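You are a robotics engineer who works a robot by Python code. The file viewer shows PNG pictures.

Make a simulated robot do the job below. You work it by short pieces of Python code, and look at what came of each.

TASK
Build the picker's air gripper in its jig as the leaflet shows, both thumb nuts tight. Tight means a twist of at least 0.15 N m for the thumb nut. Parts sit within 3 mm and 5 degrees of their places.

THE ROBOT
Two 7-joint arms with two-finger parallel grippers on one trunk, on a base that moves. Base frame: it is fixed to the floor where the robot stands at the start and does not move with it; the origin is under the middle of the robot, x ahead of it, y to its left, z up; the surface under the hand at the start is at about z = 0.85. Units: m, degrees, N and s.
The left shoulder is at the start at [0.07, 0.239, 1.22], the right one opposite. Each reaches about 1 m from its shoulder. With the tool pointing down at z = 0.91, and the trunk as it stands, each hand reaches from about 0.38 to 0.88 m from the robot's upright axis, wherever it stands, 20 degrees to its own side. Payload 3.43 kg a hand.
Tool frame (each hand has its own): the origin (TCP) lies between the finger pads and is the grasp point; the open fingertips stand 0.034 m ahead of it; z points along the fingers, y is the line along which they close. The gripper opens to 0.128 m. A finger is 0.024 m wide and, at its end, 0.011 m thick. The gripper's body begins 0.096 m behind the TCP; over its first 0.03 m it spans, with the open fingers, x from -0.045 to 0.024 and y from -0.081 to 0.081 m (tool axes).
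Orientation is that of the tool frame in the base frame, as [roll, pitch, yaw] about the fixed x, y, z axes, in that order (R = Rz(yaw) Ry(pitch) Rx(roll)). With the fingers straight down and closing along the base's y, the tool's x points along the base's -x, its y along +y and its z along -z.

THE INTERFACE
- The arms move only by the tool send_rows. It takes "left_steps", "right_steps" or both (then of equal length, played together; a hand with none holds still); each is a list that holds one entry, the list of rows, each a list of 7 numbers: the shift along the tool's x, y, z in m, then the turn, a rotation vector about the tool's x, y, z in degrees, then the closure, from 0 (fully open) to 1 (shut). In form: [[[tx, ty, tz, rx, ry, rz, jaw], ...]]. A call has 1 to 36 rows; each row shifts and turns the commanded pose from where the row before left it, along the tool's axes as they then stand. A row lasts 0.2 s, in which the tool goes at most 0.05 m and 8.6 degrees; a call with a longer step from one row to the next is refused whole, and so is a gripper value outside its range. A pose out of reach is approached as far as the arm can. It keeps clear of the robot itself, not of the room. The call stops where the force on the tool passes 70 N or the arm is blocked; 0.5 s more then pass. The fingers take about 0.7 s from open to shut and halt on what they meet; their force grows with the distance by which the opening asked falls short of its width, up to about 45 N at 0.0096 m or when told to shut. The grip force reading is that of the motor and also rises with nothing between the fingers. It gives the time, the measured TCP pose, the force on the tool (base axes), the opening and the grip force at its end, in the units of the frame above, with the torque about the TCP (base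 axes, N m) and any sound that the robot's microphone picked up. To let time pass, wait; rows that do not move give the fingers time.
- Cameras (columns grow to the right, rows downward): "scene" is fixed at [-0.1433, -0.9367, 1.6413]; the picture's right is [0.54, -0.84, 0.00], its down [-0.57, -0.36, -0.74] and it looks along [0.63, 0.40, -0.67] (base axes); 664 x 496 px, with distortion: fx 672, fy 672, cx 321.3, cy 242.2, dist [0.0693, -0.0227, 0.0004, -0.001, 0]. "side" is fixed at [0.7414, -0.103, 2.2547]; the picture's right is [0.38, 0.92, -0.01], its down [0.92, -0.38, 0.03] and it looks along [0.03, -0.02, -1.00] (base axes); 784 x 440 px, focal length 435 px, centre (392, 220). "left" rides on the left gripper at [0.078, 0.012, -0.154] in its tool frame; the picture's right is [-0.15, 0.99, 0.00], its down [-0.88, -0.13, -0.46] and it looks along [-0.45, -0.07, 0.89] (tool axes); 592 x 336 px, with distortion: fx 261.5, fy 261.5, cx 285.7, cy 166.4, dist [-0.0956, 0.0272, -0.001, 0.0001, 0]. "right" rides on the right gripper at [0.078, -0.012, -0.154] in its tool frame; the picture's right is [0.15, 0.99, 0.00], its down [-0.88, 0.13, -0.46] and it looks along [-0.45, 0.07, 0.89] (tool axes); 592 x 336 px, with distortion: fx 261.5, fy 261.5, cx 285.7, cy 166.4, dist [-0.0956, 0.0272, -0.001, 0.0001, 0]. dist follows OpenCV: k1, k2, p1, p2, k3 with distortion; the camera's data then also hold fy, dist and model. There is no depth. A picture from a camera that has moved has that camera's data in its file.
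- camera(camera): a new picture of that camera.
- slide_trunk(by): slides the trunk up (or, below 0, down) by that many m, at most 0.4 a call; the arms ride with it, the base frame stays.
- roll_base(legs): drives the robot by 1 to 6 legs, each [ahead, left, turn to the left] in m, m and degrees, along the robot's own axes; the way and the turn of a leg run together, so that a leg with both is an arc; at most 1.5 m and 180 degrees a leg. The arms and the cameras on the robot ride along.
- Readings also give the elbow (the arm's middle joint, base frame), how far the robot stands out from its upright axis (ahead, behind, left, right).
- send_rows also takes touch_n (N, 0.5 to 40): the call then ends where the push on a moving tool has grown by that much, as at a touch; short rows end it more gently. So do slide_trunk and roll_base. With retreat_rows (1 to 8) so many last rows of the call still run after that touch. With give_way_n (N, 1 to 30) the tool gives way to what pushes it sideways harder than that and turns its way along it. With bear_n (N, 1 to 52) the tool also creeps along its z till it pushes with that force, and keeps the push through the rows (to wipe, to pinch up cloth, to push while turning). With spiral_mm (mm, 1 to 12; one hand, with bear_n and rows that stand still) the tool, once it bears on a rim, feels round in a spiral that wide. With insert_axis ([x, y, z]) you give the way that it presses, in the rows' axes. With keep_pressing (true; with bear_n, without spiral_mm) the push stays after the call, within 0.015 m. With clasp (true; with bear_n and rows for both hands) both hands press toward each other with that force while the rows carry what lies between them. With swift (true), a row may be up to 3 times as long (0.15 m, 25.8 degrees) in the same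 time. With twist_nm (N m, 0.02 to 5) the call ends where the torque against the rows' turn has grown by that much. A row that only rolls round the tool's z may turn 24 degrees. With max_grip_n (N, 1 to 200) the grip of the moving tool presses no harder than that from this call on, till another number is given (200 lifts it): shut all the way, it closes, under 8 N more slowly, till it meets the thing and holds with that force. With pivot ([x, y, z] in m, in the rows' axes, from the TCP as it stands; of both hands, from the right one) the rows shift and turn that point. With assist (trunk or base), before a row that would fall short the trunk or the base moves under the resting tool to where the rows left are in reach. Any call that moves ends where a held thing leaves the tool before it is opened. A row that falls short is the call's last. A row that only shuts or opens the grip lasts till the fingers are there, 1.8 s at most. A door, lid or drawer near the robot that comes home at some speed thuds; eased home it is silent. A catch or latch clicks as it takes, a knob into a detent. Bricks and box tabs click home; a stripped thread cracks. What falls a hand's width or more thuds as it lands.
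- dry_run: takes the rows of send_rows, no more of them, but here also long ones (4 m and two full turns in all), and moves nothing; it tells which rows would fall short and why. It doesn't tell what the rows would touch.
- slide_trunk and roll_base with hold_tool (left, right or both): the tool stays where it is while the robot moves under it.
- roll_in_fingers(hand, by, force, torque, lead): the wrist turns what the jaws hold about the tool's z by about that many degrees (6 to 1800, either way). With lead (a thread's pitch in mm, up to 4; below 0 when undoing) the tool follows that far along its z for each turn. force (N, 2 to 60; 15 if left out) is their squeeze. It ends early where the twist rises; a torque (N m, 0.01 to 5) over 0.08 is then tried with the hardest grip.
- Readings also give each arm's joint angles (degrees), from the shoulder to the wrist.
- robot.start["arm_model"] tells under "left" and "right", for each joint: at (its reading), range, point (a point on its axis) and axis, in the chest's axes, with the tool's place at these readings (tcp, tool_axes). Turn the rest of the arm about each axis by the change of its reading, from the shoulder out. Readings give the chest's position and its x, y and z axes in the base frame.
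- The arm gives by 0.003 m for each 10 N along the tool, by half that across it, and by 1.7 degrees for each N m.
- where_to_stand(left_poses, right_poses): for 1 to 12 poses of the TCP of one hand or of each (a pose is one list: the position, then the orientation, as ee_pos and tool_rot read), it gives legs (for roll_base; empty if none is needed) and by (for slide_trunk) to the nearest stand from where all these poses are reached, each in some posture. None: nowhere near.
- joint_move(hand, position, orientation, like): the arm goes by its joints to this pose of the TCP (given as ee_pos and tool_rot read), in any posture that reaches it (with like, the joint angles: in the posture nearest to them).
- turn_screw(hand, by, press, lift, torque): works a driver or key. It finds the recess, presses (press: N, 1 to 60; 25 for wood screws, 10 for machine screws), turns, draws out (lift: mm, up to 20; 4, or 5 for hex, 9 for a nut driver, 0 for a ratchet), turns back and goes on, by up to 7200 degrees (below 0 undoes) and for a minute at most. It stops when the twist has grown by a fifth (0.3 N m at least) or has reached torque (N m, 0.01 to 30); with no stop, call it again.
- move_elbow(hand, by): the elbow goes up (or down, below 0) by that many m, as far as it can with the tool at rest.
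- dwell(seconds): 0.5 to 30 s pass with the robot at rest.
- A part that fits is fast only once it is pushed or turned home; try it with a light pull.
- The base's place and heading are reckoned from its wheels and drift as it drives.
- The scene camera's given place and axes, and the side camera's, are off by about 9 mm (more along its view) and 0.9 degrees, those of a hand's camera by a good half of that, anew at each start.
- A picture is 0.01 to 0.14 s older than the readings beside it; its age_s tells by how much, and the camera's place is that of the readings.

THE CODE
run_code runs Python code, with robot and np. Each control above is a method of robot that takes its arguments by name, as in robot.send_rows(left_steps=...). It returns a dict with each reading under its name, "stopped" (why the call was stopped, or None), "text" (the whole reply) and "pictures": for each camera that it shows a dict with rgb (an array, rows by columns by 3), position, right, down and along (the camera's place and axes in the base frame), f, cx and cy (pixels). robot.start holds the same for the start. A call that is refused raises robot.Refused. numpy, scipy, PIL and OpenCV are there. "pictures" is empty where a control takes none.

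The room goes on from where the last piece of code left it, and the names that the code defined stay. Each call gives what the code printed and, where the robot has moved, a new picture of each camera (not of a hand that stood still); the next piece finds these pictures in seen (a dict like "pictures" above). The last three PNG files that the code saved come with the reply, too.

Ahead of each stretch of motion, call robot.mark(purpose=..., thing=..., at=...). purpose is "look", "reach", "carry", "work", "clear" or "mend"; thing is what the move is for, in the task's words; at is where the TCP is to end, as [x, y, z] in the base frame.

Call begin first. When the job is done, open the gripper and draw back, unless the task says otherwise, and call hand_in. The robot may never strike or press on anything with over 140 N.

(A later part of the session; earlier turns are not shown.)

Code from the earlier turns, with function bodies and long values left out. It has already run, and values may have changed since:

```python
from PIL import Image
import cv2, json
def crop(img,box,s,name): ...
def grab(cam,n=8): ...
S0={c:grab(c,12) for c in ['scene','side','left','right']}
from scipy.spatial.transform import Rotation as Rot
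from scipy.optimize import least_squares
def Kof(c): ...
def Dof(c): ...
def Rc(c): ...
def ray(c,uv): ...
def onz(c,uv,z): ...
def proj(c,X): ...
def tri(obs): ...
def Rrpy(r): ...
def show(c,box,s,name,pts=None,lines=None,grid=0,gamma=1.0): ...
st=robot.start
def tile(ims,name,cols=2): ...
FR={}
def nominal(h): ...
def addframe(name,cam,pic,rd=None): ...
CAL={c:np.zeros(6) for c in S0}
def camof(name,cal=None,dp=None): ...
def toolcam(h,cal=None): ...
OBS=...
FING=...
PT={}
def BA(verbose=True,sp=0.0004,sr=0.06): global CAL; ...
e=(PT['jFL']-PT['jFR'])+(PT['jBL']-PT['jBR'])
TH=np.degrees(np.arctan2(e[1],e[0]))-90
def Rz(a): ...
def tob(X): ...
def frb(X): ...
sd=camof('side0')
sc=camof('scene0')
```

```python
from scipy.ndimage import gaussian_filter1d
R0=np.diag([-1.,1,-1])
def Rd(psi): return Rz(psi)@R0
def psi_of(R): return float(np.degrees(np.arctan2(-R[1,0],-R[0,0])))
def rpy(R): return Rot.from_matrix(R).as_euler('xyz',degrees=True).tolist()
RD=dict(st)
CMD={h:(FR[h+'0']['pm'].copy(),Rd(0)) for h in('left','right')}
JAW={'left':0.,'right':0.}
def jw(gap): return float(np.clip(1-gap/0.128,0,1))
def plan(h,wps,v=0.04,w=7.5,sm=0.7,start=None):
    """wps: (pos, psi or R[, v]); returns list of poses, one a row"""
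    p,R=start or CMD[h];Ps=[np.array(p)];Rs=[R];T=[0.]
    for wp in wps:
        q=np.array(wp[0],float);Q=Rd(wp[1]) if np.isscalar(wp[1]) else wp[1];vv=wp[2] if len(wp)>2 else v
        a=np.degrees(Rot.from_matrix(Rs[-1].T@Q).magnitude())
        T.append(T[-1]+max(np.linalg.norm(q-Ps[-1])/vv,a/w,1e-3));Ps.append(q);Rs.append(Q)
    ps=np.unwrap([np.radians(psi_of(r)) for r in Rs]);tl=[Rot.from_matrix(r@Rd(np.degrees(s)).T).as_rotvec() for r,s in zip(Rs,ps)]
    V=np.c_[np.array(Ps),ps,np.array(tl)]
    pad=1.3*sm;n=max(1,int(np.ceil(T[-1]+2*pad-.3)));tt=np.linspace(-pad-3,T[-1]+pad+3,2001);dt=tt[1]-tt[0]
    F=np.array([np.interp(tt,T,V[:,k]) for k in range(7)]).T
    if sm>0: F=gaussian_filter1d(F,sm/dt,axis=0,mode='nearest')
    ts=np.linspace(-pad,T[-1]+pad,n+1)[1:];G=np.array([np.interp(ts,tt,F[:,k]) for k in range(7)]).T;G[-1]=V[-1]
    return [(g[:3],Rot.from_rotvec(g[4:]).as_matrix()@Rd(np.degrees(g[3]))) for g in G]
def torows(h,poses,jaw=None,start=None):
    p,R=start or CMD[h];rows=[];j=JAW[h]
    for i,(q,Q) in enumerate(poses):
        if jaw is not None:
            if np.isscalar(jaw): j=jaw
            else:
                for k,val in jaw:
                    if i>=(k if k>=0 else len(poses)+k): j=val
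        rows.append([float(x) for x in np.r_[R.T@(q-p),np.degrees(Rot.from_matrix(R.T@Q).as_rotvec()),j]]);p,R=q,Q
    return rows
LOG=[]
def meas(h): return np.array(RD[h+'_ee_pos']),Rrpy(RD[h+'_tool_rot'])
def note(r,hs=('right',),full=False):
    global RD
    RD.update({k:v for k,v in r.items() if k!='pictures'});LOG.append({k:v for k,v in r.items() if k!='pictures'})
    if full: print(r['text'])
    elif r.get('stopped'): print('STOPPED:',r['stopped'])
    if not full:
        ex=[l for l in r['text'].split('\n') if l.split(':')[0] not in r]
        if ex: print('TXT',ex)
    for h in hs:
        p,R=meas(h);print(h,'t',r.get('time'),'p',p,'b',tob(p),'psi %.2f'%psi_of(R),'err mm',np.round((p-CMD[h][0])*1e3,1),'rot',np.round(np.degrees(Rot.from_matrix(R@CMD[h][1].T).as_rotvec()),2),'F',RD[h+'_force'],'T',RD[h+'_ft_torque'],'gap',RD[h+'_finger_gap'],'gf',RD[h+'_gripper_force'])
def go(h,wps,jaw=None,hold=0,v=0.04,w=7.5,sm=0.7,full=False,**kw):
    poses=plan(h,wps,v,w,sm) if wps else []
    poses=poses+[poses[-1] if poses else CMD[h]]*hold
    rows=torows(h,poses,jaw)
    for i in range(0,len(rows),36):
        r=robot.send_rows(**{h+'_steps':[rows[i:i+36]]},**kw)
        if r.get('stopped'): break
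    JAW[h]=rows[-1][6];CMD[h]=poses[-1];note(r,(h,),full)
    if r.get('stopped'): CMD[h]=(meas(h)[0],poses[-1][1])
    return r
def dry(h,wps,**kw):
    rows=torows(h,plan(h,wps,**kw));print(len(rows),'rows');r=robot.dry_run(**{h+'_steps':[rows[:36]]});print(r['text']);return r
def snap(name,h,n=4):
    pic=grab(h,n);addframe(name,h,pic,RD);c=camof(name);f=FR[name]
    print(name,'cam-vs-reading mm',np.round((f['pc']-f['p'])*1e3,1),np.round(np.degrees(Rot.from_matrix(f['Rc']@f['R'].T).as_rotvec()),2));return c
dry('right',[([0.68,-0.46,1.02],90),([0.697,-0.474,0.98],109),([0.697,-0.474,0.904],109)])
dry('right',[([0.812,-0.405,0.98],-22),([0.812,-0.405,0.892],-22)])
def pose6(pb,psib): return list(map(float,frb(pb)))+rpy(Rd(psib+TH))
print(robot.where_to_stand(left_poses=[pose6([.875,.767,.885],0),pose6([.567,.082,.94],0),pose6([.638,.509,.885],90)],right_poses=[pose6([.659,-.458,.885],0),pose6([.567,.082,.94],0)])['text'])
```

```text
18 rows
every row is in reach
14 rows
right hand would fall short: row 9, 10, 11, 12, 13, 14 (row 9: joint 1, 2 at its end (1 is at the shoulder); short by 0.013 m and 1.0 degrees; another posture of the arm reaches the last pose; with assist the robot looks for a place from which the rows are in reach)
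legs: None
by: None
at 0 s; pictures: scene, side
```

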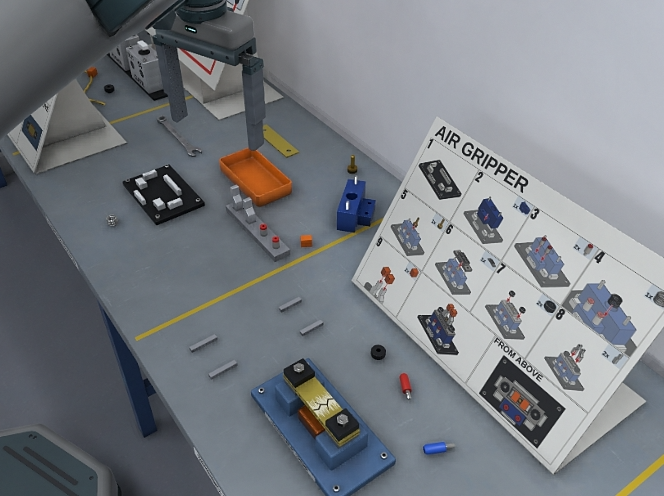

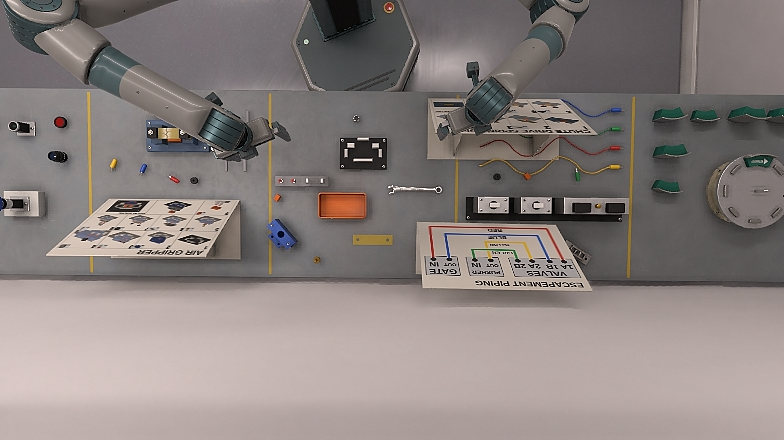

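```python
AM=robot.start['arm_model']
def fk(h,q):
    m=AM[h];R=np.eye(3);t=np.zeros(3);pts=[];axs=[]
    for i in range(7):
        a=np.array(m['axis'][i]);a=a/np.linalg.norm(a);p=np.array(m['point'][i])
        pts.append(R@p+t);axs.append(R@a)
        Ri=Rot.from_rotvec(a*np.radians(q[i]-m['at'][i])).as_matrix()
        t=R@(p-Ri@p)+t;R=R@Ri
    return R@np.array(m['tcp'])+t,R@np.array(m['tool_axes']).T,np.array(pts),np.array(axs)
def ik(h,p,R,q0,wn=1e-3,margin=2):
    lo,hi=np.array(AM[h]['range']).T;lo=lo+margin;hi=hi-margin;q0=np.clip(q0,lo+.01,hi-.01)
    def f(q):
        a,B,_,_=fk(h,q);return np.r_[(a-p)*100,Rot.from_matrix(B@R.T).as_rotvec()*30,(q-q0)*wn]
    s=least_squares(f,q0,bounds=(lo,hi),max_nfev=60);return s.x,np.linalg.norm(s.fun[:6])*10
def inchest(pb,psib,stn):
    # stn: bench u,v,heading, chest z
    p=Rz(-stn[2])@(np.array(pb)-np.array([stn[0],stn[1],stn[3]]))-np.array([.008,-.003,0]);return p,Rd(psib-stn[2])
qR=np.array(st['right_joint angles']);qL=np.array(st['left_joint angles']);qN=np.array([100,35,70,70,-80,-90,0.])
RT={'body':([.825,-.173,.904],131),'jig':([.567,.082,.915],0),'jigHi':([.567,.082,1.02],0),'fit':([.657,-.178,.9],0),'spring':([.455,.06,.89],0),'piston':([.905,-.065,.895],0),'nut1':([.659,-.458,.884],0),'pad1':([.705,-.195,.885],0)}
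LT={'cover':([.875,.767,.884],-30),'jig':([.567,.082,.925],0),'nut2':([.638,.509,.884],-90),'pad2':([.636,.605,.884],-90)}
def test(stn,h,T,q0):
    for k,(pb,ps) in T.items():
        p,R=inchest(pb,ps,stn);q,e=ik(h,p,R,q0);_,_,pts,_=fk(h,q);el=Rz(stn[2])@pts[3]+np.array([stn[0],stn[1],stn[3]])
        print('  %-7s err %5.1f'%(k,e),np.round(q),'elbow',np.round(el,2))
for stn in [(0,0,22.4,1.22),(0.1,0,22.4,1.22),(0.1,0.05,22.4,1.15),(0.1,0.3,0,1.22)]:
    print(stn);test(stn,'right',RT,qR)
print('other branch')
for stn in [(0,0,22.4,1.22),(0.1,0.3,0,1.22)]:
    print(stn);test(stn,'right',RT,qN)
for stn in [(0.1,0.3,0,1.22),(0.1,0.35,0,1.35),(0.1,0.35,-15,1.35)]:
    print(stn);test(stn,'left',LT,qL)
```

```text
(0, 0, 22.4, 1.22)
  body    err  17.1 [ -64.  145.   17.   74.  138.  -47. -103.] elbow [ 0.55 -0.29  1.35]
  jig     err  65.1 [-64. 145.  47. 118.  97. -50.  96.] elbow [ 0.55 -0.28  1.36]
  jigHi   err  27.4 [-64. 145.  61. 114. 105. -67.  94.] elbow [ 0.55 -0.27  1.37]
  fit     err   0.0 [-54. 134.  18. 109. 106. -43.  62.] elbow [ 0.51 -0.37  1.38]
  spring  err  72.4 [-64. 145.  44. 134.  85. -47. 115.] elbow [ 0.55 -0.28  1.36]
  piston  err 107.8 [-64. 145.  26.  76. 129. -44.  38.] elbow [ 0.55 -0.28  1.35]
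  nut1    err   0.0 [-26. 102.  -4.  94. 100. -59.  26.] elbow [ 0.37 -0.56  1.29]
  pad1    err   0.0 [-59. 135.  19.  98. 113. -44.  51.] elbow [ 0.52 -0.36  1.36]
(0.1, 0, 22.4, 1.22)
  body    err   0.0 [-64. 131.  34.  94. 108. -55. -78.] elbow [ 0.62 -0.38  1.33]
  jig     err  73.1 [-64. 145.  49. 131.  90. -50. 111.] elbow [ 0.65 -0.28  1.36]
  jigHi   err  35.5 [-64. 145.  66. 129. 101. -66. 110.] elbow [ 0.65 -0.27  1.37]
  fit     err   0.0 [-52. 126.  21. 127.  87. -49.  83.] elbow [ 0.59 -0.43  1.36]
  spring  err 103.2 [-64. 145.  46. 142.  83. -46. 123.] elbow [ 0.65 -0.28  1.36]
  piston  err  50.3 [-64. 145.  28.  84. 123. -46.  48.] elbow [ 0.65 -0.28  1.35]
  nut1    err   0.0 [-14. 118. -37. 112. 107. -34.  29.] elbow [ 0.46 -0.53  1.39]
  pad1    err   0.0 [-53. 128.  18. 118.  93. -44.  73.] elbow [ 0.6  -0.41  1.36]
(0.1, 0.05, 22.4, 1.15)
  body    err   0.0 [-53. 125.  32.  96. 110. -63. -83.] elbow [ 0.59 -0.38  1.28]
  jig     err   9.6 [-64. 145.  58. 132.  96. -63. 112.] elbow [ 0.65 -0.22  1.3 ]
  jigHi   err   0.0 [-53. 145.  64. 129. 112. -70. 106.] elbow [ 0.62 -0.23  1.36]
  fit     err   0.0 [-32. 120.  11. 129.  97. -56.  70.] elbow [ 0.52 -0.43  1.32]
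  spring  err  55.5 [-64. 145.  56. 142.  95. -58. 121.] elbow [ 0.65 -0.22  1.3 ]
  piston  err   0.0 [-63. 145.  30.  75. 128. -59.  39.] elbow [ 0.65 -0.23  1.29]
  nut1    err   0.0 [  0. 122. -47. 108. 119. -42.  13.] elbow [ 0.41 -0.48  1.36]
  pad1    err   0.0 [-36. 121.  11. 119. 101. -53.  61.] elbow [ 0.54 -0.42  1.32]
(0.1, 0.3, 0, 1.22)
  body    err  36.6 [ -64.  145.   18.   73.  137.  -47. -125.] elbow [ 0.5  -0.18  1.35]
  jig     err   0.0 [-62. 145.  39. 128.  88. -50.  84.] elbow [ 0.5  -0.17  1.37]
  jigHi   err   0.0 [-47. 145.  39. 129. 107. -53.  72.] elbow [ 0.45 -0.17  1.45]
  fit     err   0.0 [-55. 128.  20. 100. 109. -48.  28.] elbow [ 0.41 -0.27  1.35]
  spring  err  20.3 [-64. 143.  32. 142.  72. -48. 100.] elbow [ 0.49 -0.18  1.35]
  piston  err 109.2 [-64. 145.  30.  79. 125. -44.  22.] elbow [ 0.5  -0.17  1.35]
  nut1    err  10.0 [-64. 127.   0.  57. 154. -52. -33.] elbow [ 0.41 -0.28  1.31]
  pad1    err   0.0 [-62. 132.  24.  88. 116. -49.  19.] elbow [ 0.44 -0.25  1.33]
other branch
(0, 0, 22.4, 1.22)
  body    err  64.7 [ 96. -10. 113.  85. -90. -67. 170.] elbow [0.53 0.01 1.25]
  jig     err 130.0 [ 115.  -21.  145.   99. -110.  -60.  -36.] elbow [0.45 0.08 1.37]
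  jigHi   err 131.5 [ 127.  -21.  145.  100. -120.  -66.  -30.] elbow [0.41 0.06 1.44]
  fit     err   0.0 [100. -21. 118. 109. -92. -64. -62.] elbow [0.48 0.08 1.28]
  spring  err 162.6 [115. -21. 145. 130. -85. -59. -76.] elbow [0.45 0.07 1.37]
  piston  err   0.0 [ 80.   2.  77.  24. -74. -87.  -3.] elbow [ 0.56 -0.08  1.16]
  nut1    err   0.0 [ 69.   9.  85.  94. -70. -99. -78.] elbow [ 0.55 -0.14  1.08]
  pad1    err   0.0 [ 82. -20.  95.  98. -82. -84. -57.] elbow [0.49 0.07 1.16]
(0.1, 0.3, 0, 1.22)
  body    err  15.2 [ 87.  -8.  99.  65. -90. -80. 170.] elbow [0.59 0.09 1.2 ]
  jig     err  82.8 [120. -21. 145. 126. -93. -50. -90.] elbow [0.53 0.2  1.4 ]
  jigHi   err  82.8 [ 136.  -21.  145.  127. -111.  -51.  -76.] elbow [0.47 0.2  1.49]
  fit     err   0.0 [ 79. -17.  88. 100. -79. -90. -83.] elbow [0.58 0.16 1.14]
  spring  err  62.7 [ 115.  -21.  145.  142.  -74.  -50. -114.] elbow [0.54 0.2  1.37]
  piston  err   0.0 [ 79.  -6.  75.  37. -72. -89. -29.] elbow [0.59 0.08 1.15]
  nut1    err   0.0 [ 72.  24.  80.  53. -67. -93. -74.] elbow [ 0.53 -0.14  1.11]
  pad1    err   0.0 [  67.  -11.   72.   88.  -67. -101.  -72.] elbow [0.56 0.11 1.07]
(0.1, 0.3, 0, 1.22)
  cover   err   0.0 [ 78.  34. -78.  38.  79. -86. -27.] elbow [0.53 0.76 1.15]
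  jig     err   0.0 [  74.  -12.  -82.   87.   74. -100.   96.] elbow [0.56 0.42 1.11]
  nut2    err   0.0 [ 72.  44. -82. 114.  76. -91. -21.] elbow [0.48 0.82 1.12]
  pad2    err   0.0 [ 68.  55. -78. 114.  77. -90. -33.] elbow [0.42 0.87 1.13]
(0.1, 0.35, 0, 1.35)
  cover   err   0.0 [ 69.  25. -78.  26.  79. -75. -29.] elbow [0.54 0.74 1.22]
  jig     err   0.0 [ 64. -19. -90.  69.  65. -89.  89.] elbow [0.52 0.42 1.18]
  nut2    err   0.0 [ 67.  36. -95. 105.  67. -78. -18.] elbow [0.5  0.81 1.2 ]
  pad2    err   0.0 [ 66.  47. -93. 106.  68. -75. -27.] elbow [0.45 0.88 1.22]
(0.1, 0.35, -15, 1.35)
  cover   err   0.0 [ 61.  54. -75.  54.  82. -73. -16.] elbow [0.55 0.82 1.22]
  jig     err   0.0 [ 63.  -1. -85.  84.  63. -93.  99.] elbow [0.58 0.42 1.16]
  nut2    err   0.0 [ 63.  55. -93. 116.  64. -74. -10.] elbow [0.54 0.82 1.22]
  pad2    err   0.0 [ 61.  67. -93. 116.  66. -69. -21.] elbow [0.49 0.89 1.25]
at 0 s; pictures: none, as the robot has not moved
```

```python
qN=np.array([85,40,-80,90,85,-95,0.])
for stn in [(0,0,22.4,1.22),(0.0,0.0,22.4,1.3),(0.1,0.3,0,1.22),(0.1,0.3,0,1.3)]:
    print(stn);test(stn,'right',RT,qN)
A=(0,0,22.4,1.22)
def tobench(X,stn): return (np.array(X)+[.008,-.003,0])@Rz(stn[2]).T+np.array([stn[0],stn[1],stn[3]])
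for tgt,ps in (([.80,-.15,1.03],131),([.75,-.13,1.10],110)):
  for qn in ([85,40,-80,70,85,-95,-80.],[110,40,-100,70,100,-80,-80.]):
    p,R=inchest(tgt,ps,A);q1,e=ik('right',p,R,np.array(qn));print('goal',np.round(q1),e)
    for s in np.linspace(0,1,9):
        a,B,pts,_=fk('right',qR+(q1-qR)*s);print('  ',np.round(tobench(a,A),3),'tilt %.0f'%np.degrees(np.arccos(-B[2,2])),'elbow',np.round(tobench(pts[3],A),2),'wrist',np.round(tobench(pts[5],A),2))
```

```text
(0, 0, 22.4, 1.22)
  body    err   0.0 [ 79.  50. -83.  69.  84. -86. -90.] elbow [ 0.54 -0.37  1.17]
  jig     err   0.0 [ 73.  34. -78. 110.  77. -97.  96.] elbow [ 0.56 -0.25  1.12]
  jigHi   err   0.0 [ 87.  34. -80. 111.  91. -98.  99.] elbow [ 0.58 -0.25  1.21]
  fit     err   0.0 [ 73.  66. -81. 109.  81. -86.  65.] elbow [ 0.48 -0.47  1.17]
  spring  err   0.0 [  65.   33.  -77.  128.   73. -102.  113.] elbow [ 0.55 -0.26  1.07]
  piston  err   0.0 [ 81.  23. -81.  24.  82. -85.  24.] elbow [ 0.58 -0.17  1.16]
  nut1    err   0.0 [ 74.  89. -90.  94.  89. -74.  27.] elbow [ 0.35 -0.58  1.21]
  pad1    err   0.0 [ 72.  64. -81.  98.  81. -84.  57.] elbow [ 0.49 -0.46  1.16]
(0.0, 0.0, 22.4, 1.3)
  body    err   0.0 [ 73.  48. -85.  64.  83. -78. -92.] elbow [ 0.54 -0.35  1.21]
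  jig     err   0.0 [ 63.  33. -77. 107.  68. -94.  93.] elbow [ 0.54 -0.26  1.14]
  jigHi   err   0.0 [ 76.  34. -78. 111.  81. -97.  97.] elbow [ 0.57 -0.25  1.22]
  fit     err   0.0 [ 65.  64. -83. 105.  75. -78.  64.] elbow [ 0.48 -0.46  1.21]
  spring  err   0.0 [  53.   33.  -76.  123.   60. -100.  106.] elbow [ 0.51 -0.27  1.08]
  piston  err   5.9 [ 75.  16. -73.  10.  75. -78.  15.] elbow [ 0.56 -0.12  1.21]
  nut1    err   0.0 [ 67.  85. -94.  90.  88. -63.  27.] elbow [ 0.37 -0.57  1.27]
  pad1    err   0.0 [ 65.  61. -82.  94.  77. -77.  56.] elbow [ 0.49 -0.45  1.21]
(0.1, 0.3, 0, 1.22)
  body    err   0.0 [  80.   46.  -84.   60.   84.  -86. -117.] elbow [ 0.48 -0.22  1.17]
  jig     err   0.0 [ 72.  48. -80. 128.  79. -94.  78.] elbow [ 0.46 -0.24  1.13]
  jigHi   err   0.0 [ 87.  49. -81. 129.  94. -97.  81.] elbow [ 0.47 -0.24  1.21]
  fit     err   0.0 [ 74.  68. -82. 100.  83. -84.  32.] elbow [ 0.35 -0.32  1.17]
  spring  err  20.3 [  94.   52. -117.  142.   75.  -73.   91.] elbow [ 0.45 -0.26  1.23]
  piston  err   0.0 [ 80.  25. -81.  37.  81. -86.  11.] elbow [ 0.56 -0.09  1.16]
  nut1    err   0.0 [ 73.  69. -81.  52.  89. -81. -17.] elbow [ 0.34 -0.33  1.17]
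  pad1    err   0.0 [ 74.  63. -82.  88.  83. -84.  25.] elbow [ 0.38 -0.31  1.16]
(0.1, 0.3, 0, 1.3)
  body    err   0.0 [  74.   43.  -85.   55.   84.  -79. -119.] elbow [ 0.49 -0.21  1.21]
  jig     err   0.0 [ 61.  48. -80. 124.  68. -91.  75.] elbow [ 0.44 -0.23  1.16]
  jigHi   err   0.0 [ 75.  49. -80. 129.  82. -95.  79.] elbow [ 0.46 -0.24  1.23]
  fit     err   0.0 [ 67.  66. -85.  96.  79. -76.  31.] elbow [ 0.35 -0.32  1.22]
  spring  err   0.0 [ 51.  55. -81. 140.  58. -92.  84.] elbow [ 0.38 -0.27  1.13]
  piston  err   0.0 [ 75.  20. -82.  25.  81. -79.   5.] elbow [ 0.57 -0.06  1.2 ]
  nut1    err   0.0 [ 64.  65. -80.  45.  91. -73. -20.] elbow [ 0.36 -0.31  1.22]
  pad1    err   0.0 [ 67.  60. -83.  84.  80. -76.  24.] elbow [ 0.39 -0.29  1.21]
goal [ 88.  51. -79.  77.  86. -99. -84.] 0.0003322060211132207
   [ 0.581 -0.162  1.155] tilt 0 elbow [ 0.4  -0.43  1.48] wrist [ 0.58 -0.16  1.39]
   [ 0.618 -0.259  1.169] tilt 6 elbow [ 0.35 -0.51  1.44] wrist [ 0.6  -0.28  1.4 ]
   [ 0.636 -0.337  1.148] tilt 11 elbow [ 0.33 -0.56  1.38] wrist [ 0.61 -0.37  1.38]
   [ 0.65  -0.378  1.1  ] tilt 14 elbow [ 0.32 -0.58  1.3 ] wrist [ 0.63 -0.43  1.33]
   [ 0.669 -0.376  1.043] tilt 17 elbow [ 0.35 -0.58  1.23] wrist [ 0.66 -0.45  1.27]
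   [ 0.697 -0.337  0.997] tilt 18 elbow [ 0.39 -0.55  1.18] wrist [ 0.7  -0.41  1.22]
   [ 0.73  -0.276  0.975] tilt 17 elbow [ 0.45 -0.5   1.16] wrist [ 0.74 -0.34  1.2 ]
   [ 0.765 -0.209  0.985] tilt 11 elbow [ 0.51 -0.44  1.17] wrist [ 0.78 -0.25  1.22]
code10:11: RuntimeWarning: invalid value encountered in arccos
  a,B,pts,_=fk('right',qR+(q1-qR)*s);print('  ',np.round(tobench(a,A),3),'tilt %.0f'%np.degrees(np.arccos(-B[2,2])),'elbow',np.round(tobench(pts[3],A),2),'wrist',np.round(tobench(pts[5],A),2))
   [ 0.8  -0.15  1.03] tilt nan elbow [ 0.55 -0.37  1.22] wrist [ 0.8  -0.15  1.27]
goal [ 104.   51. -107.   77.  100.  -86.  -84.] 0.00027536213379692674
   [ 0.581 -0.162  1.155] tilt 0 elbow [ 0.4  -0.43  1.48] wrist [ 0.58 -0.16  1.39]
   [ 0.614 -0.265  1.163] tilt 7 elbow [ 0.35 -0.51  1.44] wrist [ 0.6  -0.29  1.4 ]
   [ 0.628 -0.34   1.132] tilt 13 elbow [ 0.32 -0.56  1.37] wrist [ 0.61 -0.39  1.36]
   [ 0.64  -0.369  1.073] tilt 19 elbow [ 0.32 -0.59  1.3 ] wrist [ 0.62 -0.45  1.3 ]
   [ 0.659 -0.349  1.011] tilt 24 elbow [ 0.35 -0.58  1.23] wrist [ 0.66 -0.44  1.23]
   [ 0.686 -0.295  0.967] tilt 25 elbow [ 0.4  -0.55  1.18] wrist [ 0.7  -0.4   1.18]
   [ 0.719 -0.23   0.953] tilt 22 elbow [ 0.46 -0.5   1.18] wrist [ 0.75 -0.32  1.17]
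   [ 0.756 -0.177  0.972] tilt 14 elbow [ 0.52 -0.44  1.21] wrist [ 0.78 -0.23  1.2 ]
   [ 0.8  -0.15  1.03] tilt nan elbow [ 0.55 -0.37  1.28] wrist [ 0.8  -0.15  1.27]
goal [  93.   53.  -77.   87.   91. -106.  -53.] 0.0011876283434002328
   [ 0.581 -0.162  1.155] tilt 0 elbow [ 0.4  -0.43  1.48] wrist [ 0.58 -0.16  1.39]
   [ 0.607 -0.256  1.171] tilt 6 elbow [ 0.35 -0.51  1.45] wrist [ 0.59 -0.27  1.41]
   [ 0.618 -0.327  1.154] tilt 10 elbow [ 0.32 -0.56  1.38] wrist [ 0.6  -0.36  1.39]
   [ 0.627 -0.36   1.114] tilt 14 elbow [ 0.32 -0.58  1.31] wrist [ 0.61 -0.41  1.34]
   [ 0.643 -0.352  1.069] tilt 17 elbow [ 0.34 -0.58  1.24] wrist [ 0.64 -0.42  1.29]
   [ 0.668 -0.311  1.037] tilt 19 elbow [ 0.39 -0.56  1.19] wrist [ 0.68 -0.39  1.26]
   [ 0.696 -0.25   1.029] tilt 17 elbow [ 0.45 -0.51  1.17] wrist [ 0.72 -0.32  1.25]
   [ 0.725 -0.186  1.049] tilt 11 elbow [ 0.51 -0.45  1.19] wrist [ 0.74 -0.23  1.28]
   [ 0.75 -0.13  1.1 ] tilt nan elbow [ 0.55 -0.38  1.24] wrist [ 0.75 -0.13  1.34]
goal [ 112.   52. -107.   87.  103.  -91.  -55.] 0.0011393014618525927
   [ 0.581 -0.162  1.155] tilt 0 elbow [ 0.4  -0.43  1.48] wrist [ 0.58 -0.16  1.39]
   [ 0.605 -0.262  1.167] tilt 7 elbow [ 0.34 -0.51  1.45] wrist [ 0.59 -0.28  1.4 ]
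   [ 0.612 -0.33   1.14 ] tilt 13 elbow [ 0.31 -0.57  1.38] wrist [ 0.59 -0.38  1.37]
   [ 0.62  -0.35   1.091] tilt 20 elbow [ 0.31 -0.59  1.3 ] wrist [ 0.61 -0.43  1.31]
   [ 0.637 -0.324  1.042] tilt 25 elbow [ 0.34 -0.58  1.23] wrist [ 0.64 -0.42  1.26]
   [ 0.661 -0.268  1.012] tilt 27 elbow [ 0.4  -0.55  1.2 ] wrist [ 0.68 -0.37  1.22]
   [ 0.688 -0.203  1.011] tilt 23 elbow [ 0.46 -0.5   1.2 ] wrist [ 0.72 -0.29  1.23]
   [ 0.718 -0.153  1.039] tilt 14 elbow [ 0.51 -0.44  1.24] wrist [ 0.75 -0.2   1.27]
   [ 0.75 -0.13  1.1 ] tilt nan elbow [ 0.53 -0.39  1.32] wrist [ 0.75 -0.13  1.34]
at 0 s; pictures: none, as the robot has not moved
```

```python
res=[]
for tgt in ([.80,-.17,1.06],[.78,-.17,1.08],[.76,-.18,1.08],[.74,-.20,1.08],[.78,-.2,1.05],[.81,-.17,1.03]):
  for qn in ([70,40,-60,70,70,-105,-80.],[85,40,-80,70,85,-95,-80.],[110,40,-100,70,100,-80,-80.]):
    p,R=inchest(tgt,131.4,A);q1,e=ik('right',p,R,np.array(qn))
    Pq=np.array([tobench(fk('right',qR+(q1-qR)*s)[0],A) for s in np.linspace(0,1,21)])
    d=Pq[-1]-Pq[0];t=np.clip((Pq-Pq[0])@d/(d@d),0,1);dev=np.linalg.norm(Pq-Pq[0]-np.outer(t,d),axis=1).max()
    print(tgt,np.round(q1),'dev %.3f sink %.3f'%(dev,Pq[-1,2]-Pq[:,2].min()),'elbow z %.2f'%tobench(fk('right',q1)[2][3],A)[2])
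```

```text
[0.8, -0.17, 1.06] [  78.   49.  -55.   76.   75. -112.  -87.] dev 0.232 sink 0.050 elbow z 1.18
[0.8, -0.17, 1.06] [  90.   53.  -78.   76.   87. -102.  -86.] dev 0.225 sink 0.063 elbow z 1.23
[0.8, -0.17, 1.06] [ 106.   52. -107.   76.  101.  -89.  -87.] dev 0.215 sink 0.087 elbow z 1.29
[0.78, -0.17, 1.08] [  80.   51.  -58.   81.   79. -113.  -84.] dev 0.222 sink 0.054 elbow z 1.19
[0.78, -0.17, 1.08] [  91.   54.  -77.   81.   89. -104.  -83.] dev 0.218 sink 0.065 elbow z 1.24
[0.78, -0.17, 1.08] [ 109.   54. -106.   81.  101.  -91.  -84.] dev 0.210 sink 0.087 elbow z 1.30
[0.76, -0.18, 1.08] [  79.   54.  -58.   86.   82. -113.  -81.] dev 0.211 sink 0.047 elbow z 1.19
[0.76, -0.18, 1.08] [  91.   57.  -77.   86.   90. -104.  -80.] dev 0.208 sink 0.057 elbow z 1.23
[0.76, -0.18, 1.08] [ 110.   57. -106.   86.  101.  -91.  -81.] dev 0.202 sink 0.078 elbow z 1.30
[0.74, -0.2, 1.08] [  78.   58.  -57.   91.   84. -113.  -80.] dev 0.195 sink 0.038 elbow z 1.19
[0.74, -0.2, 1.08] [  91.   61.  -77.   91.   91. -104.  -79.] dev 0.195 sink 0.048 elbow z 1.23
[0.74, -0.2, 1.08] [ 111.   61. -106.   91.  100.  -92.  -80.] dev 0.192 sink 0.069 elbow z 1.30
[0.78, -0.2, 1.05] [  75.   54.  -54.   82.   77. -112.  -87.] dev 0.212 sink 0.035 elbow z 1.17
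[0.78, -0.2, 1.05] [  89.   58.  -78.   82.   88. -101.  -85.] dev 0.209 sink 0.048 elbow z 1.22
[0.78, -0.2, 1.05] [ 107.   57. -107.   82.  100.  -89.  -86.] dev 0.202 sink 0.071 elbow z 1.29
[0.81, -0.17, 1.03] [  76.   49.  -56.   74.   74. -109.  -89.] dev 0.235 sink 0.043 elbow z 1.16
[0.81, -0.17, 1.03] [ 88.  52. -79.  74.  86. -99. -87.] dev 0.228 sink 0.055 elbow z 1.22
[0.81, -0.17, 1.03] [ 104.   51. -107.   74.  100.  -86.  -88.] dev 0.217 sink 0.079 elbow z 1.28
at 0 s; pictures: none, as the robot has not moved
```

```python
tgt=[.745,-.20,1.08]
p,R=inchest(tgt,131.4,A);q1,e=ik('right',p,R,np.array([82,40,-76,70,85,-97,-80.]));print(q1)
robot.mark(purpose='reach',thing='gripper body',at=[0.697,-0.474,0.904])
P=frb(tgt);r=robot.joint_move(hand='right',position=P.tolist(),orientation=rpy(Rd(109)),like=q1.tolist())
CMD['right']=(P,Rd(109));note(r,full=True)
c=snap('r1','right')
show(c,(0,0,592,336),3,'a.png',pts=proj(c,[PT[k] for k in PT]),grid=20)
```

```text
[  88.0405   60.1446  -72.4317   89.4772   88.9876 -106.0327  -79.9433]
time: 6.6
left_ee_pos: [0.6232, 0.1367, 1.1582]
left_tool_rot: [-180.0, -0.1, 180.0]
left_force: [-0.6, 0.0, 0.8]
left_ft_torque: [0.0, 0.01, -0.01]
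left_finger_gap: 0.128
left_gripper_force: 0.1
left_joint angles: [91.4, 26.5, -65.5, 92.2, 92.2, -115.0, 66.4]
left_elbow: [0.4638, 0.4033, 1.2488]
right_ee_pos: [0.6111, -0.4691, 1.0795]
right_tool_rot: [180.0, 0.1, -71.2]
right_force: [0.1, 0.5, -1.0]
right_ft_torque: [0.02, 0.01, 0.0]
right_finger_gap: 0.1281
right_gripper_force: 0.0
right_joint angles: [86.2, 60.4, -70.2, 90.1, 87.9, -106.3, -79.7]
right_elbow: [0.3106, -0.5982, 1.2255]
trunk travel left (down, up): [-0.7, 0.24]
robot x, y, heading: [-0.0031, 0.0024, 0.1]
stands out: [0.693, 0.299, 0.486, 0.676]
chest position: [0.0069, -0.0028, 1.2299]
chest axes: [[1.0, 0.0, -0.0044], [0.0, 1.0, 0.0011], [0.0044, -0.0011, 1.0]]
right t 6.6 p [ 0.6111 -0.4691  1.0795] b [ 0.7438 -0.2007  1.0795] psi 108.80 err mm [-1.4 -0.2 -0.5] rot [ 0.09  0.03 -0.2 ] F [0.1, 0.5, -1.0] T [0.02, 0.01, 0.0] gap 0.1281 gf 0.0
r1 cam-vs-reading mm [ 0.7 -0.2  1.4] [-0.13 -0.02 -0.  ]
at 7 s; pictures: scene, right, side, a.png
```

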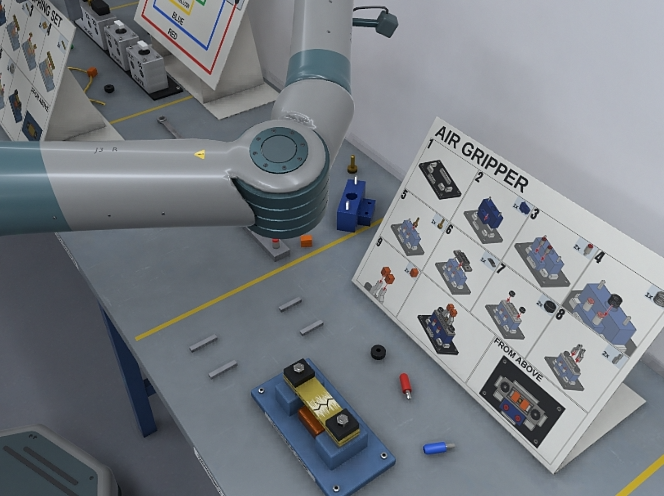

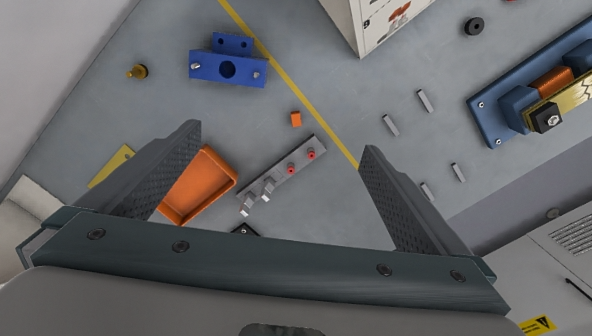

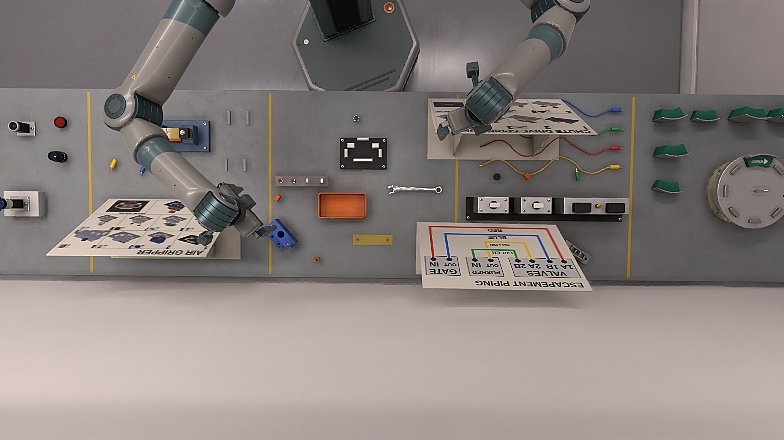

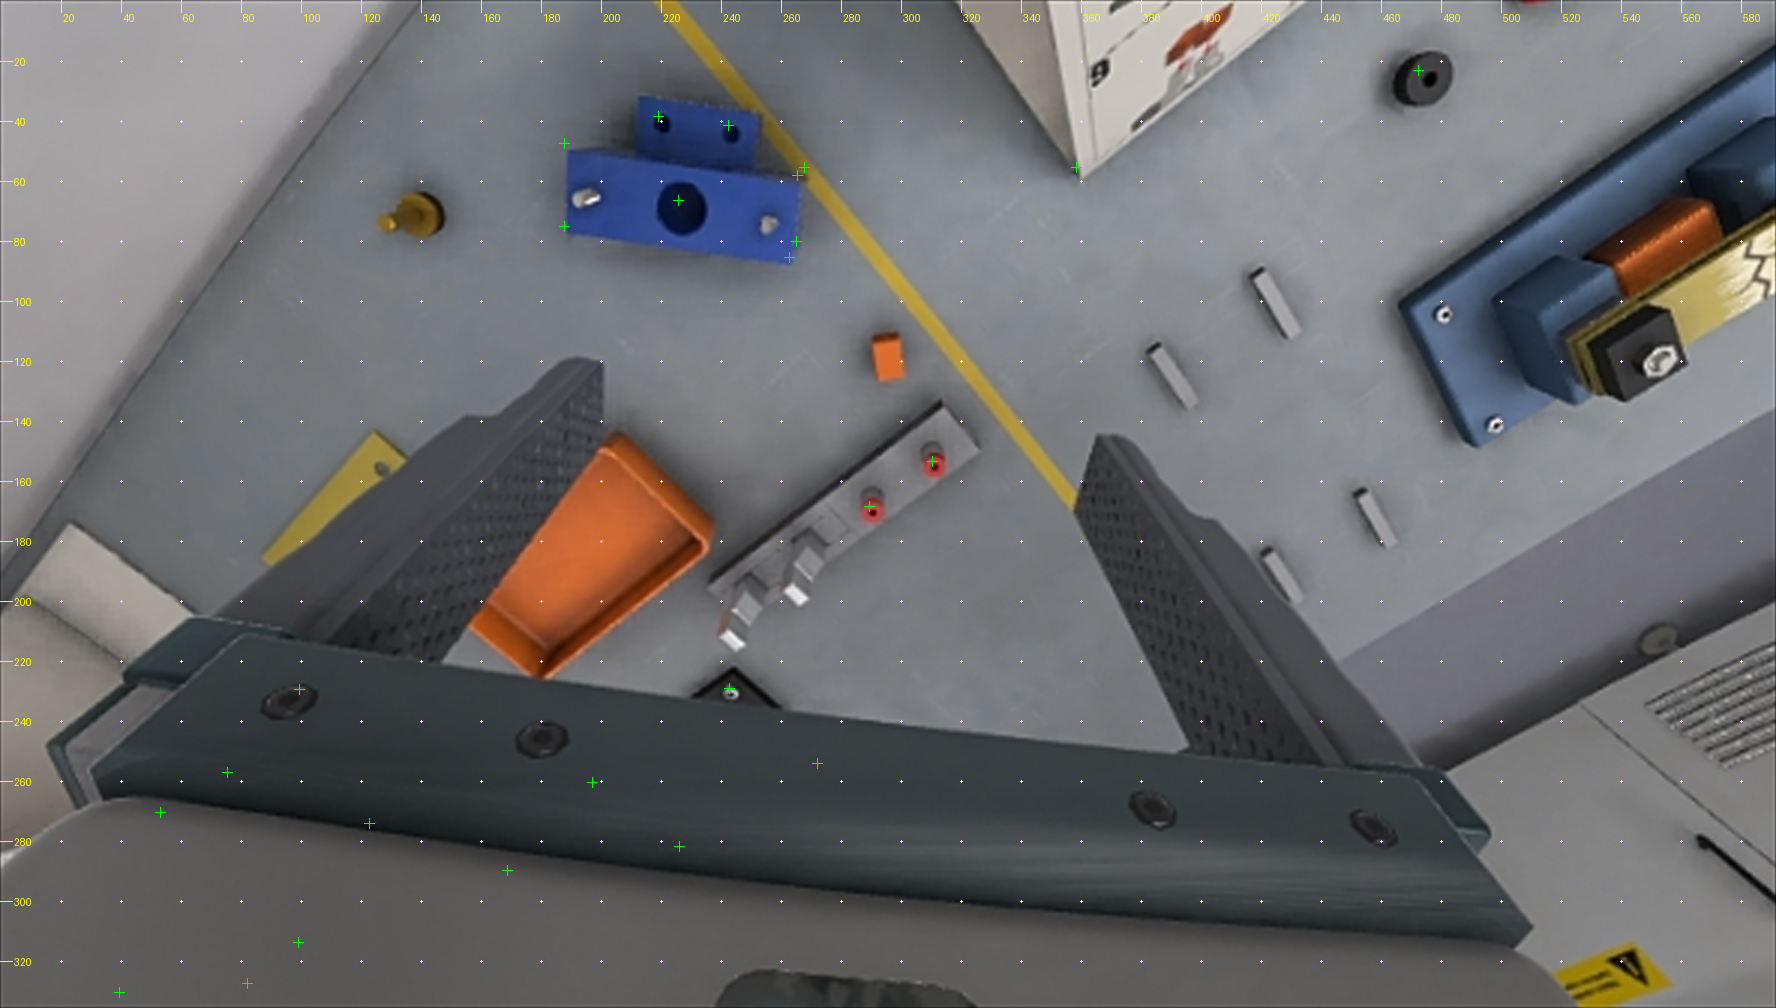

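```python
def blob(c,uv,r,sign=-1,ch=None,it=3):
    img=c['rgb'].astype(float);g=img.mean(2) if ch is None else img@np.array(ch,float)
    u,v=uv;s=8
    for _ in range(it):
        n=int(2*r*s)+1;M=np.array([[s,0,-(u-r)*s],[0,s,-(v-r)*s]]);W=cv2.warpAffine(g,M,(n,n),flags=cv2.INTER_CUBIC)*sign
        yy,xx=np.mgrid[:n,:n];rr=np.hypot(xx-r*s,yy-r*s)/s
        bg=np.median(W[(rr>r*.85)&(rr<r)]);fg=np.percentile(W[rr<r*.6],85);m=((W>(bg+fg)/2)&(rr<r)).astype(np.uint8)
        nl,lab,stt,cen=cv2.connectedComponentsWithStats(m)
        k=1+np.argmax(stt[1:,4]);u,v=u-r+cen[k][0]/s,v-r+cen[k][1]/s
    return (round(u,2),round(v,2))
c=camof('r1')
o={'bore0':blob(c,(226.5,69),11),'hA0':blob(c,(243,44),4.5),'hB0':blob(c,(220,40.6),4.5),'fit1':blob(c,(311,155),2.6,ch=[1,0,0]),'fit2':blob(c,(290.5,170),2.6,ch=[1,0,0]),'jBR':blob(c,(243.3,230.6),4,1)}
print(o)
tile([show(c,(180,25,275,95),8,None,pts=o.values(),grid=5,gamma=.7),show(c,(225,105,335,235),6,None,pts=o.values(),grid=10),show(c,(115,55,160,90),14,None,grid=5,gamma=.7),show(c,(455,10,500,45),14,None,grid=5,gamma=.6)],'a.png')
```

```text
{'bore0': (np.float64(226.79), np.float64(69.0)), 'hA0': (np.float64(243.35), np.float64(44.46)), 'hB0': (np.float64(220.31), np.float64(40.94)), 'fit1': (np.float64(311.15), np.float64(155.28)), 'fit2': (np.float64(290.44), np.float64(170.51)), 'jBR': (np.float64(243.59), np.float64(230.4))}
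at 7 s; pictures: a.png
```

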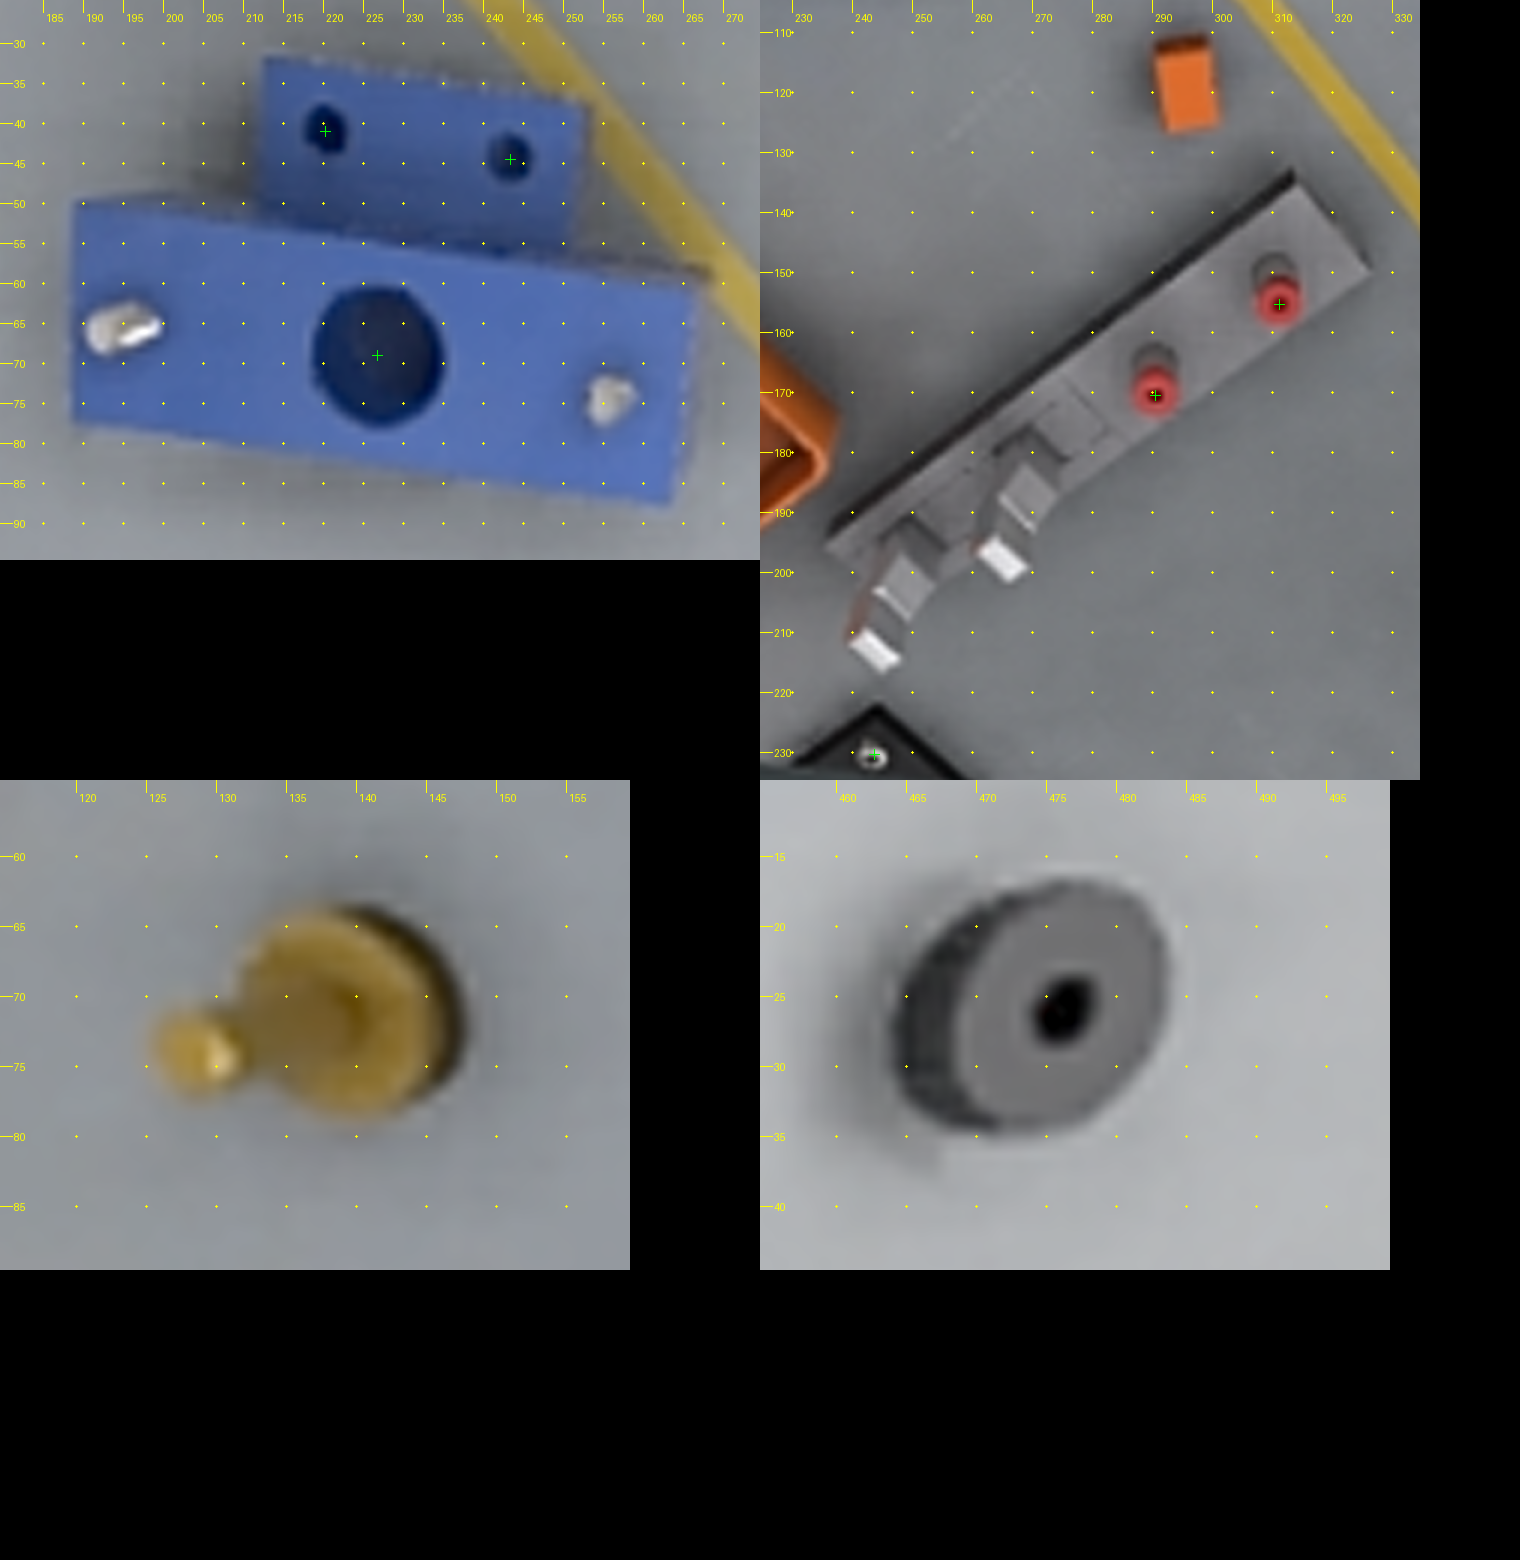

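```python
o['jBR']=(243.4,230.6)
o.update({'tFS':(188.6,49.5),'tFB':(188.4,77.3),'tNB':(263.3,87.7),'tNS':(267.0,60.3),'airLo':(360,58.7)})
for k,v in o.items(): OBS[k]['r1']=v
c0=camof('right0');sc=camof('scene0')
OBS['nut1']={'r1':(476.2,26.1),'right0':blob(c0,(103.6,35.6),2.6),'scene0':blob(sc,(378.3,349.5),3)}
print(OBS['nut1'])
OBS['pisTop']={'r1':(128.5,74.2),'scene0':(352.4,155.8),'left0':(46.2,220.3)}
OBS['jaw1']={'r1':(265.1,197.8),'right0':(299.4,155.4),'scene0':(246.7,199.2)}
OBS['jaw2']={'r1':(243.8,213.0),'right0':(321.1,167.6),'scene0':(234.0,186.6),'left0':(20.8,113.7)}
OBS['pad1']={'r1':(296.0,119.7),'right0':(233.0,141.3),'scene0':(305.9,237.3)}
BA(sp=0.0005)
for k in PT: print(k,PT[k],tob(PT[k]))
```

```text
{'r1': (476.2, 26.1), 'right0': (np.float64(102.01), np.float64(35.68)), 'scene0': (np.float64(377.95), np.float64(349.75))}
scene [1.2 0.  6.3] [ 0.04  0.14 -0.25]
side [  0.7  -0.7 -10.2] [-0.13 -0.28  0.57]
left [-6.6  2.8 16.3] [-0.06 -0.23  0.21]
right [-0.2  4.1 -2.3] [ 0.43  0.3  -0.22]
left0 [-0.11 -0.07  0.02] [-0.   -0.   -0.01]
r1 [ 0.14 -0.22 -0.21] [-0.   -0.02  0.  ]
right0 [-0.04  0.29  0.2 ] [0.01 0.01 0.  ]
{'fingright': [[0.2, -0.1], [-0.1, 0.3], [0.2, -0.5], [-0.5, 0.5]], 'fingleft': [[0.1, -0.2], [0.4, 0.3], [-0.2, -0.7], [-0.1, 0.6]]} cost 30.666519650773342
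jFR [ 0.4915 -0.1862  0.8628] [0.5254 0.0152 0.8628]
jFL [ 0.5421 -0.0643  0.8622] [0.5256 0.1473 0.8622]
jBR [ 0.5671 -0.2176  0.8626] [0.6072 0.0151 0.8626]
jBL [ 0.6173 -0.0958  0.8619] [0.6072 0.1468 0.8619]
bore0 [ 0.6949 -0.4731  0.8926] [ 0.8228 -0.1725  0.8926]
hA0 [ 0.6906 -0.5072  0.8713] [ 0.8318 -0.2056  0.8713]
hB0 [ 0.7193 -0.4974  0.8704] [ 0.8547 -0.1856  0.8704]
tNS [ 0.6545 -0.5051  0.8915] [ 0.7976 -0.2174  0.8915]
tNB [ 0.6438 -0.4731  0.8925] [ 0.7756 -0.1919  0.8925]
tFB [ 0.7356 -0.4415  0.8928] [ 0.8483 -0.1277  0.8928]
tFS [ 0.7464 -0.4734  0.8932] [ 0.8705 -0.1531  0.8932]
bNB [ 0.6437 -0.4734  0.8501] [ 0.7756 -0.1923  0.8501]
bNS [ 0.655  -0.5049  0.8501] [ 0.7981 -0.217   0.8501]
fit1 [ 0.5384 -0.4144  0.8813] [ 0.6557 -0.1779  0.8813]
fit2 [ 0.5537 -0.3775  0.8811] [ 0.6558 -0.1378  0.8811]
nut1 [ 0.4326 -0.6724  0.8636] [ 0.6563 -0.4567  0.8636]
nut2 [0.7818 0.2256 0.8568] [0.6367 0.5067 0.8568]
pad2 [0.8161 0.3148 0.8577] [0.6344 0.6021 0.8577]
ring [0.7514 0.0384 0.856 ] [0.68  0.322 0.856]
chuteBR [0.6463 0.0422 0.8516] [0.5814 0.2855 0.8516]
escLo [ 0.8184 -0.0643  0.9245] [0.7811 0.2526 0.9245]
escRed [ 0.8422 -0.0361  0.9433] [0.7923 0.2877 0.9433]
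escFoot [ 0.8201 -0.0648  0.8514] [0.7829 0.2527 0.8514]
gateTop [0.8539 0.1665 0.9507] [0.7259 0.4795 0.9507]
airTop [ 0.6841 -0.6191  1.1099] [ 0.8685 -0.3116  1.1099]
airLo [ 0.5434 -0.5636  0.8536] [ 0.7172 -0.3138  0.8536]
pisTop [ 0.8128 -0.407   0.8852] [ 0.9066 -0.0664  0.8852]
jaw1 [ 0.5725 -0.3309  0.9074] [ 0.6554 -0.0876  0.9074]
jaw2 [ 0.5898 -0.2898  0.9072] [ 0.6557 -0.0431  0.9072]
pad1 [ 0.5817 -0.4486  0.8663] [ 0.7088 -0.193   0.8663]
at 7 s; pictures: none, as the robot has not moved
```

```python
B0=np.array([0.695,-0.4732,0.906])
go('right',[(B0+[-.004,0,.075],109),(B0+[0,0,.04],109),(B0,109,.025)])
c=snap('r2','right')
show(c,(150,40,450,250),5,'a.png',pts=proj(c,[PT[k] for k in PT]),grid=10,gamma=.7)
```

```text
right t 8.6 p [ 0.6942 -0.473   0.9063] b [ 0.8221 -0.1726  0.9063] psi 108.80 err mm [-0.8  0.2  0.3] rot [ 0.16  0.16 -0.2 ] F [0.3, 0.2, -0.7] T [-0.01, -0.03, -0.03] gap 0.1281 gf 0.0
r2 cam-vs-reading mm [-0.9  0.3 -1.4] [-0.04 -0.13  0.08]
at 9 s; pictures: scene, right, side, a.png
```

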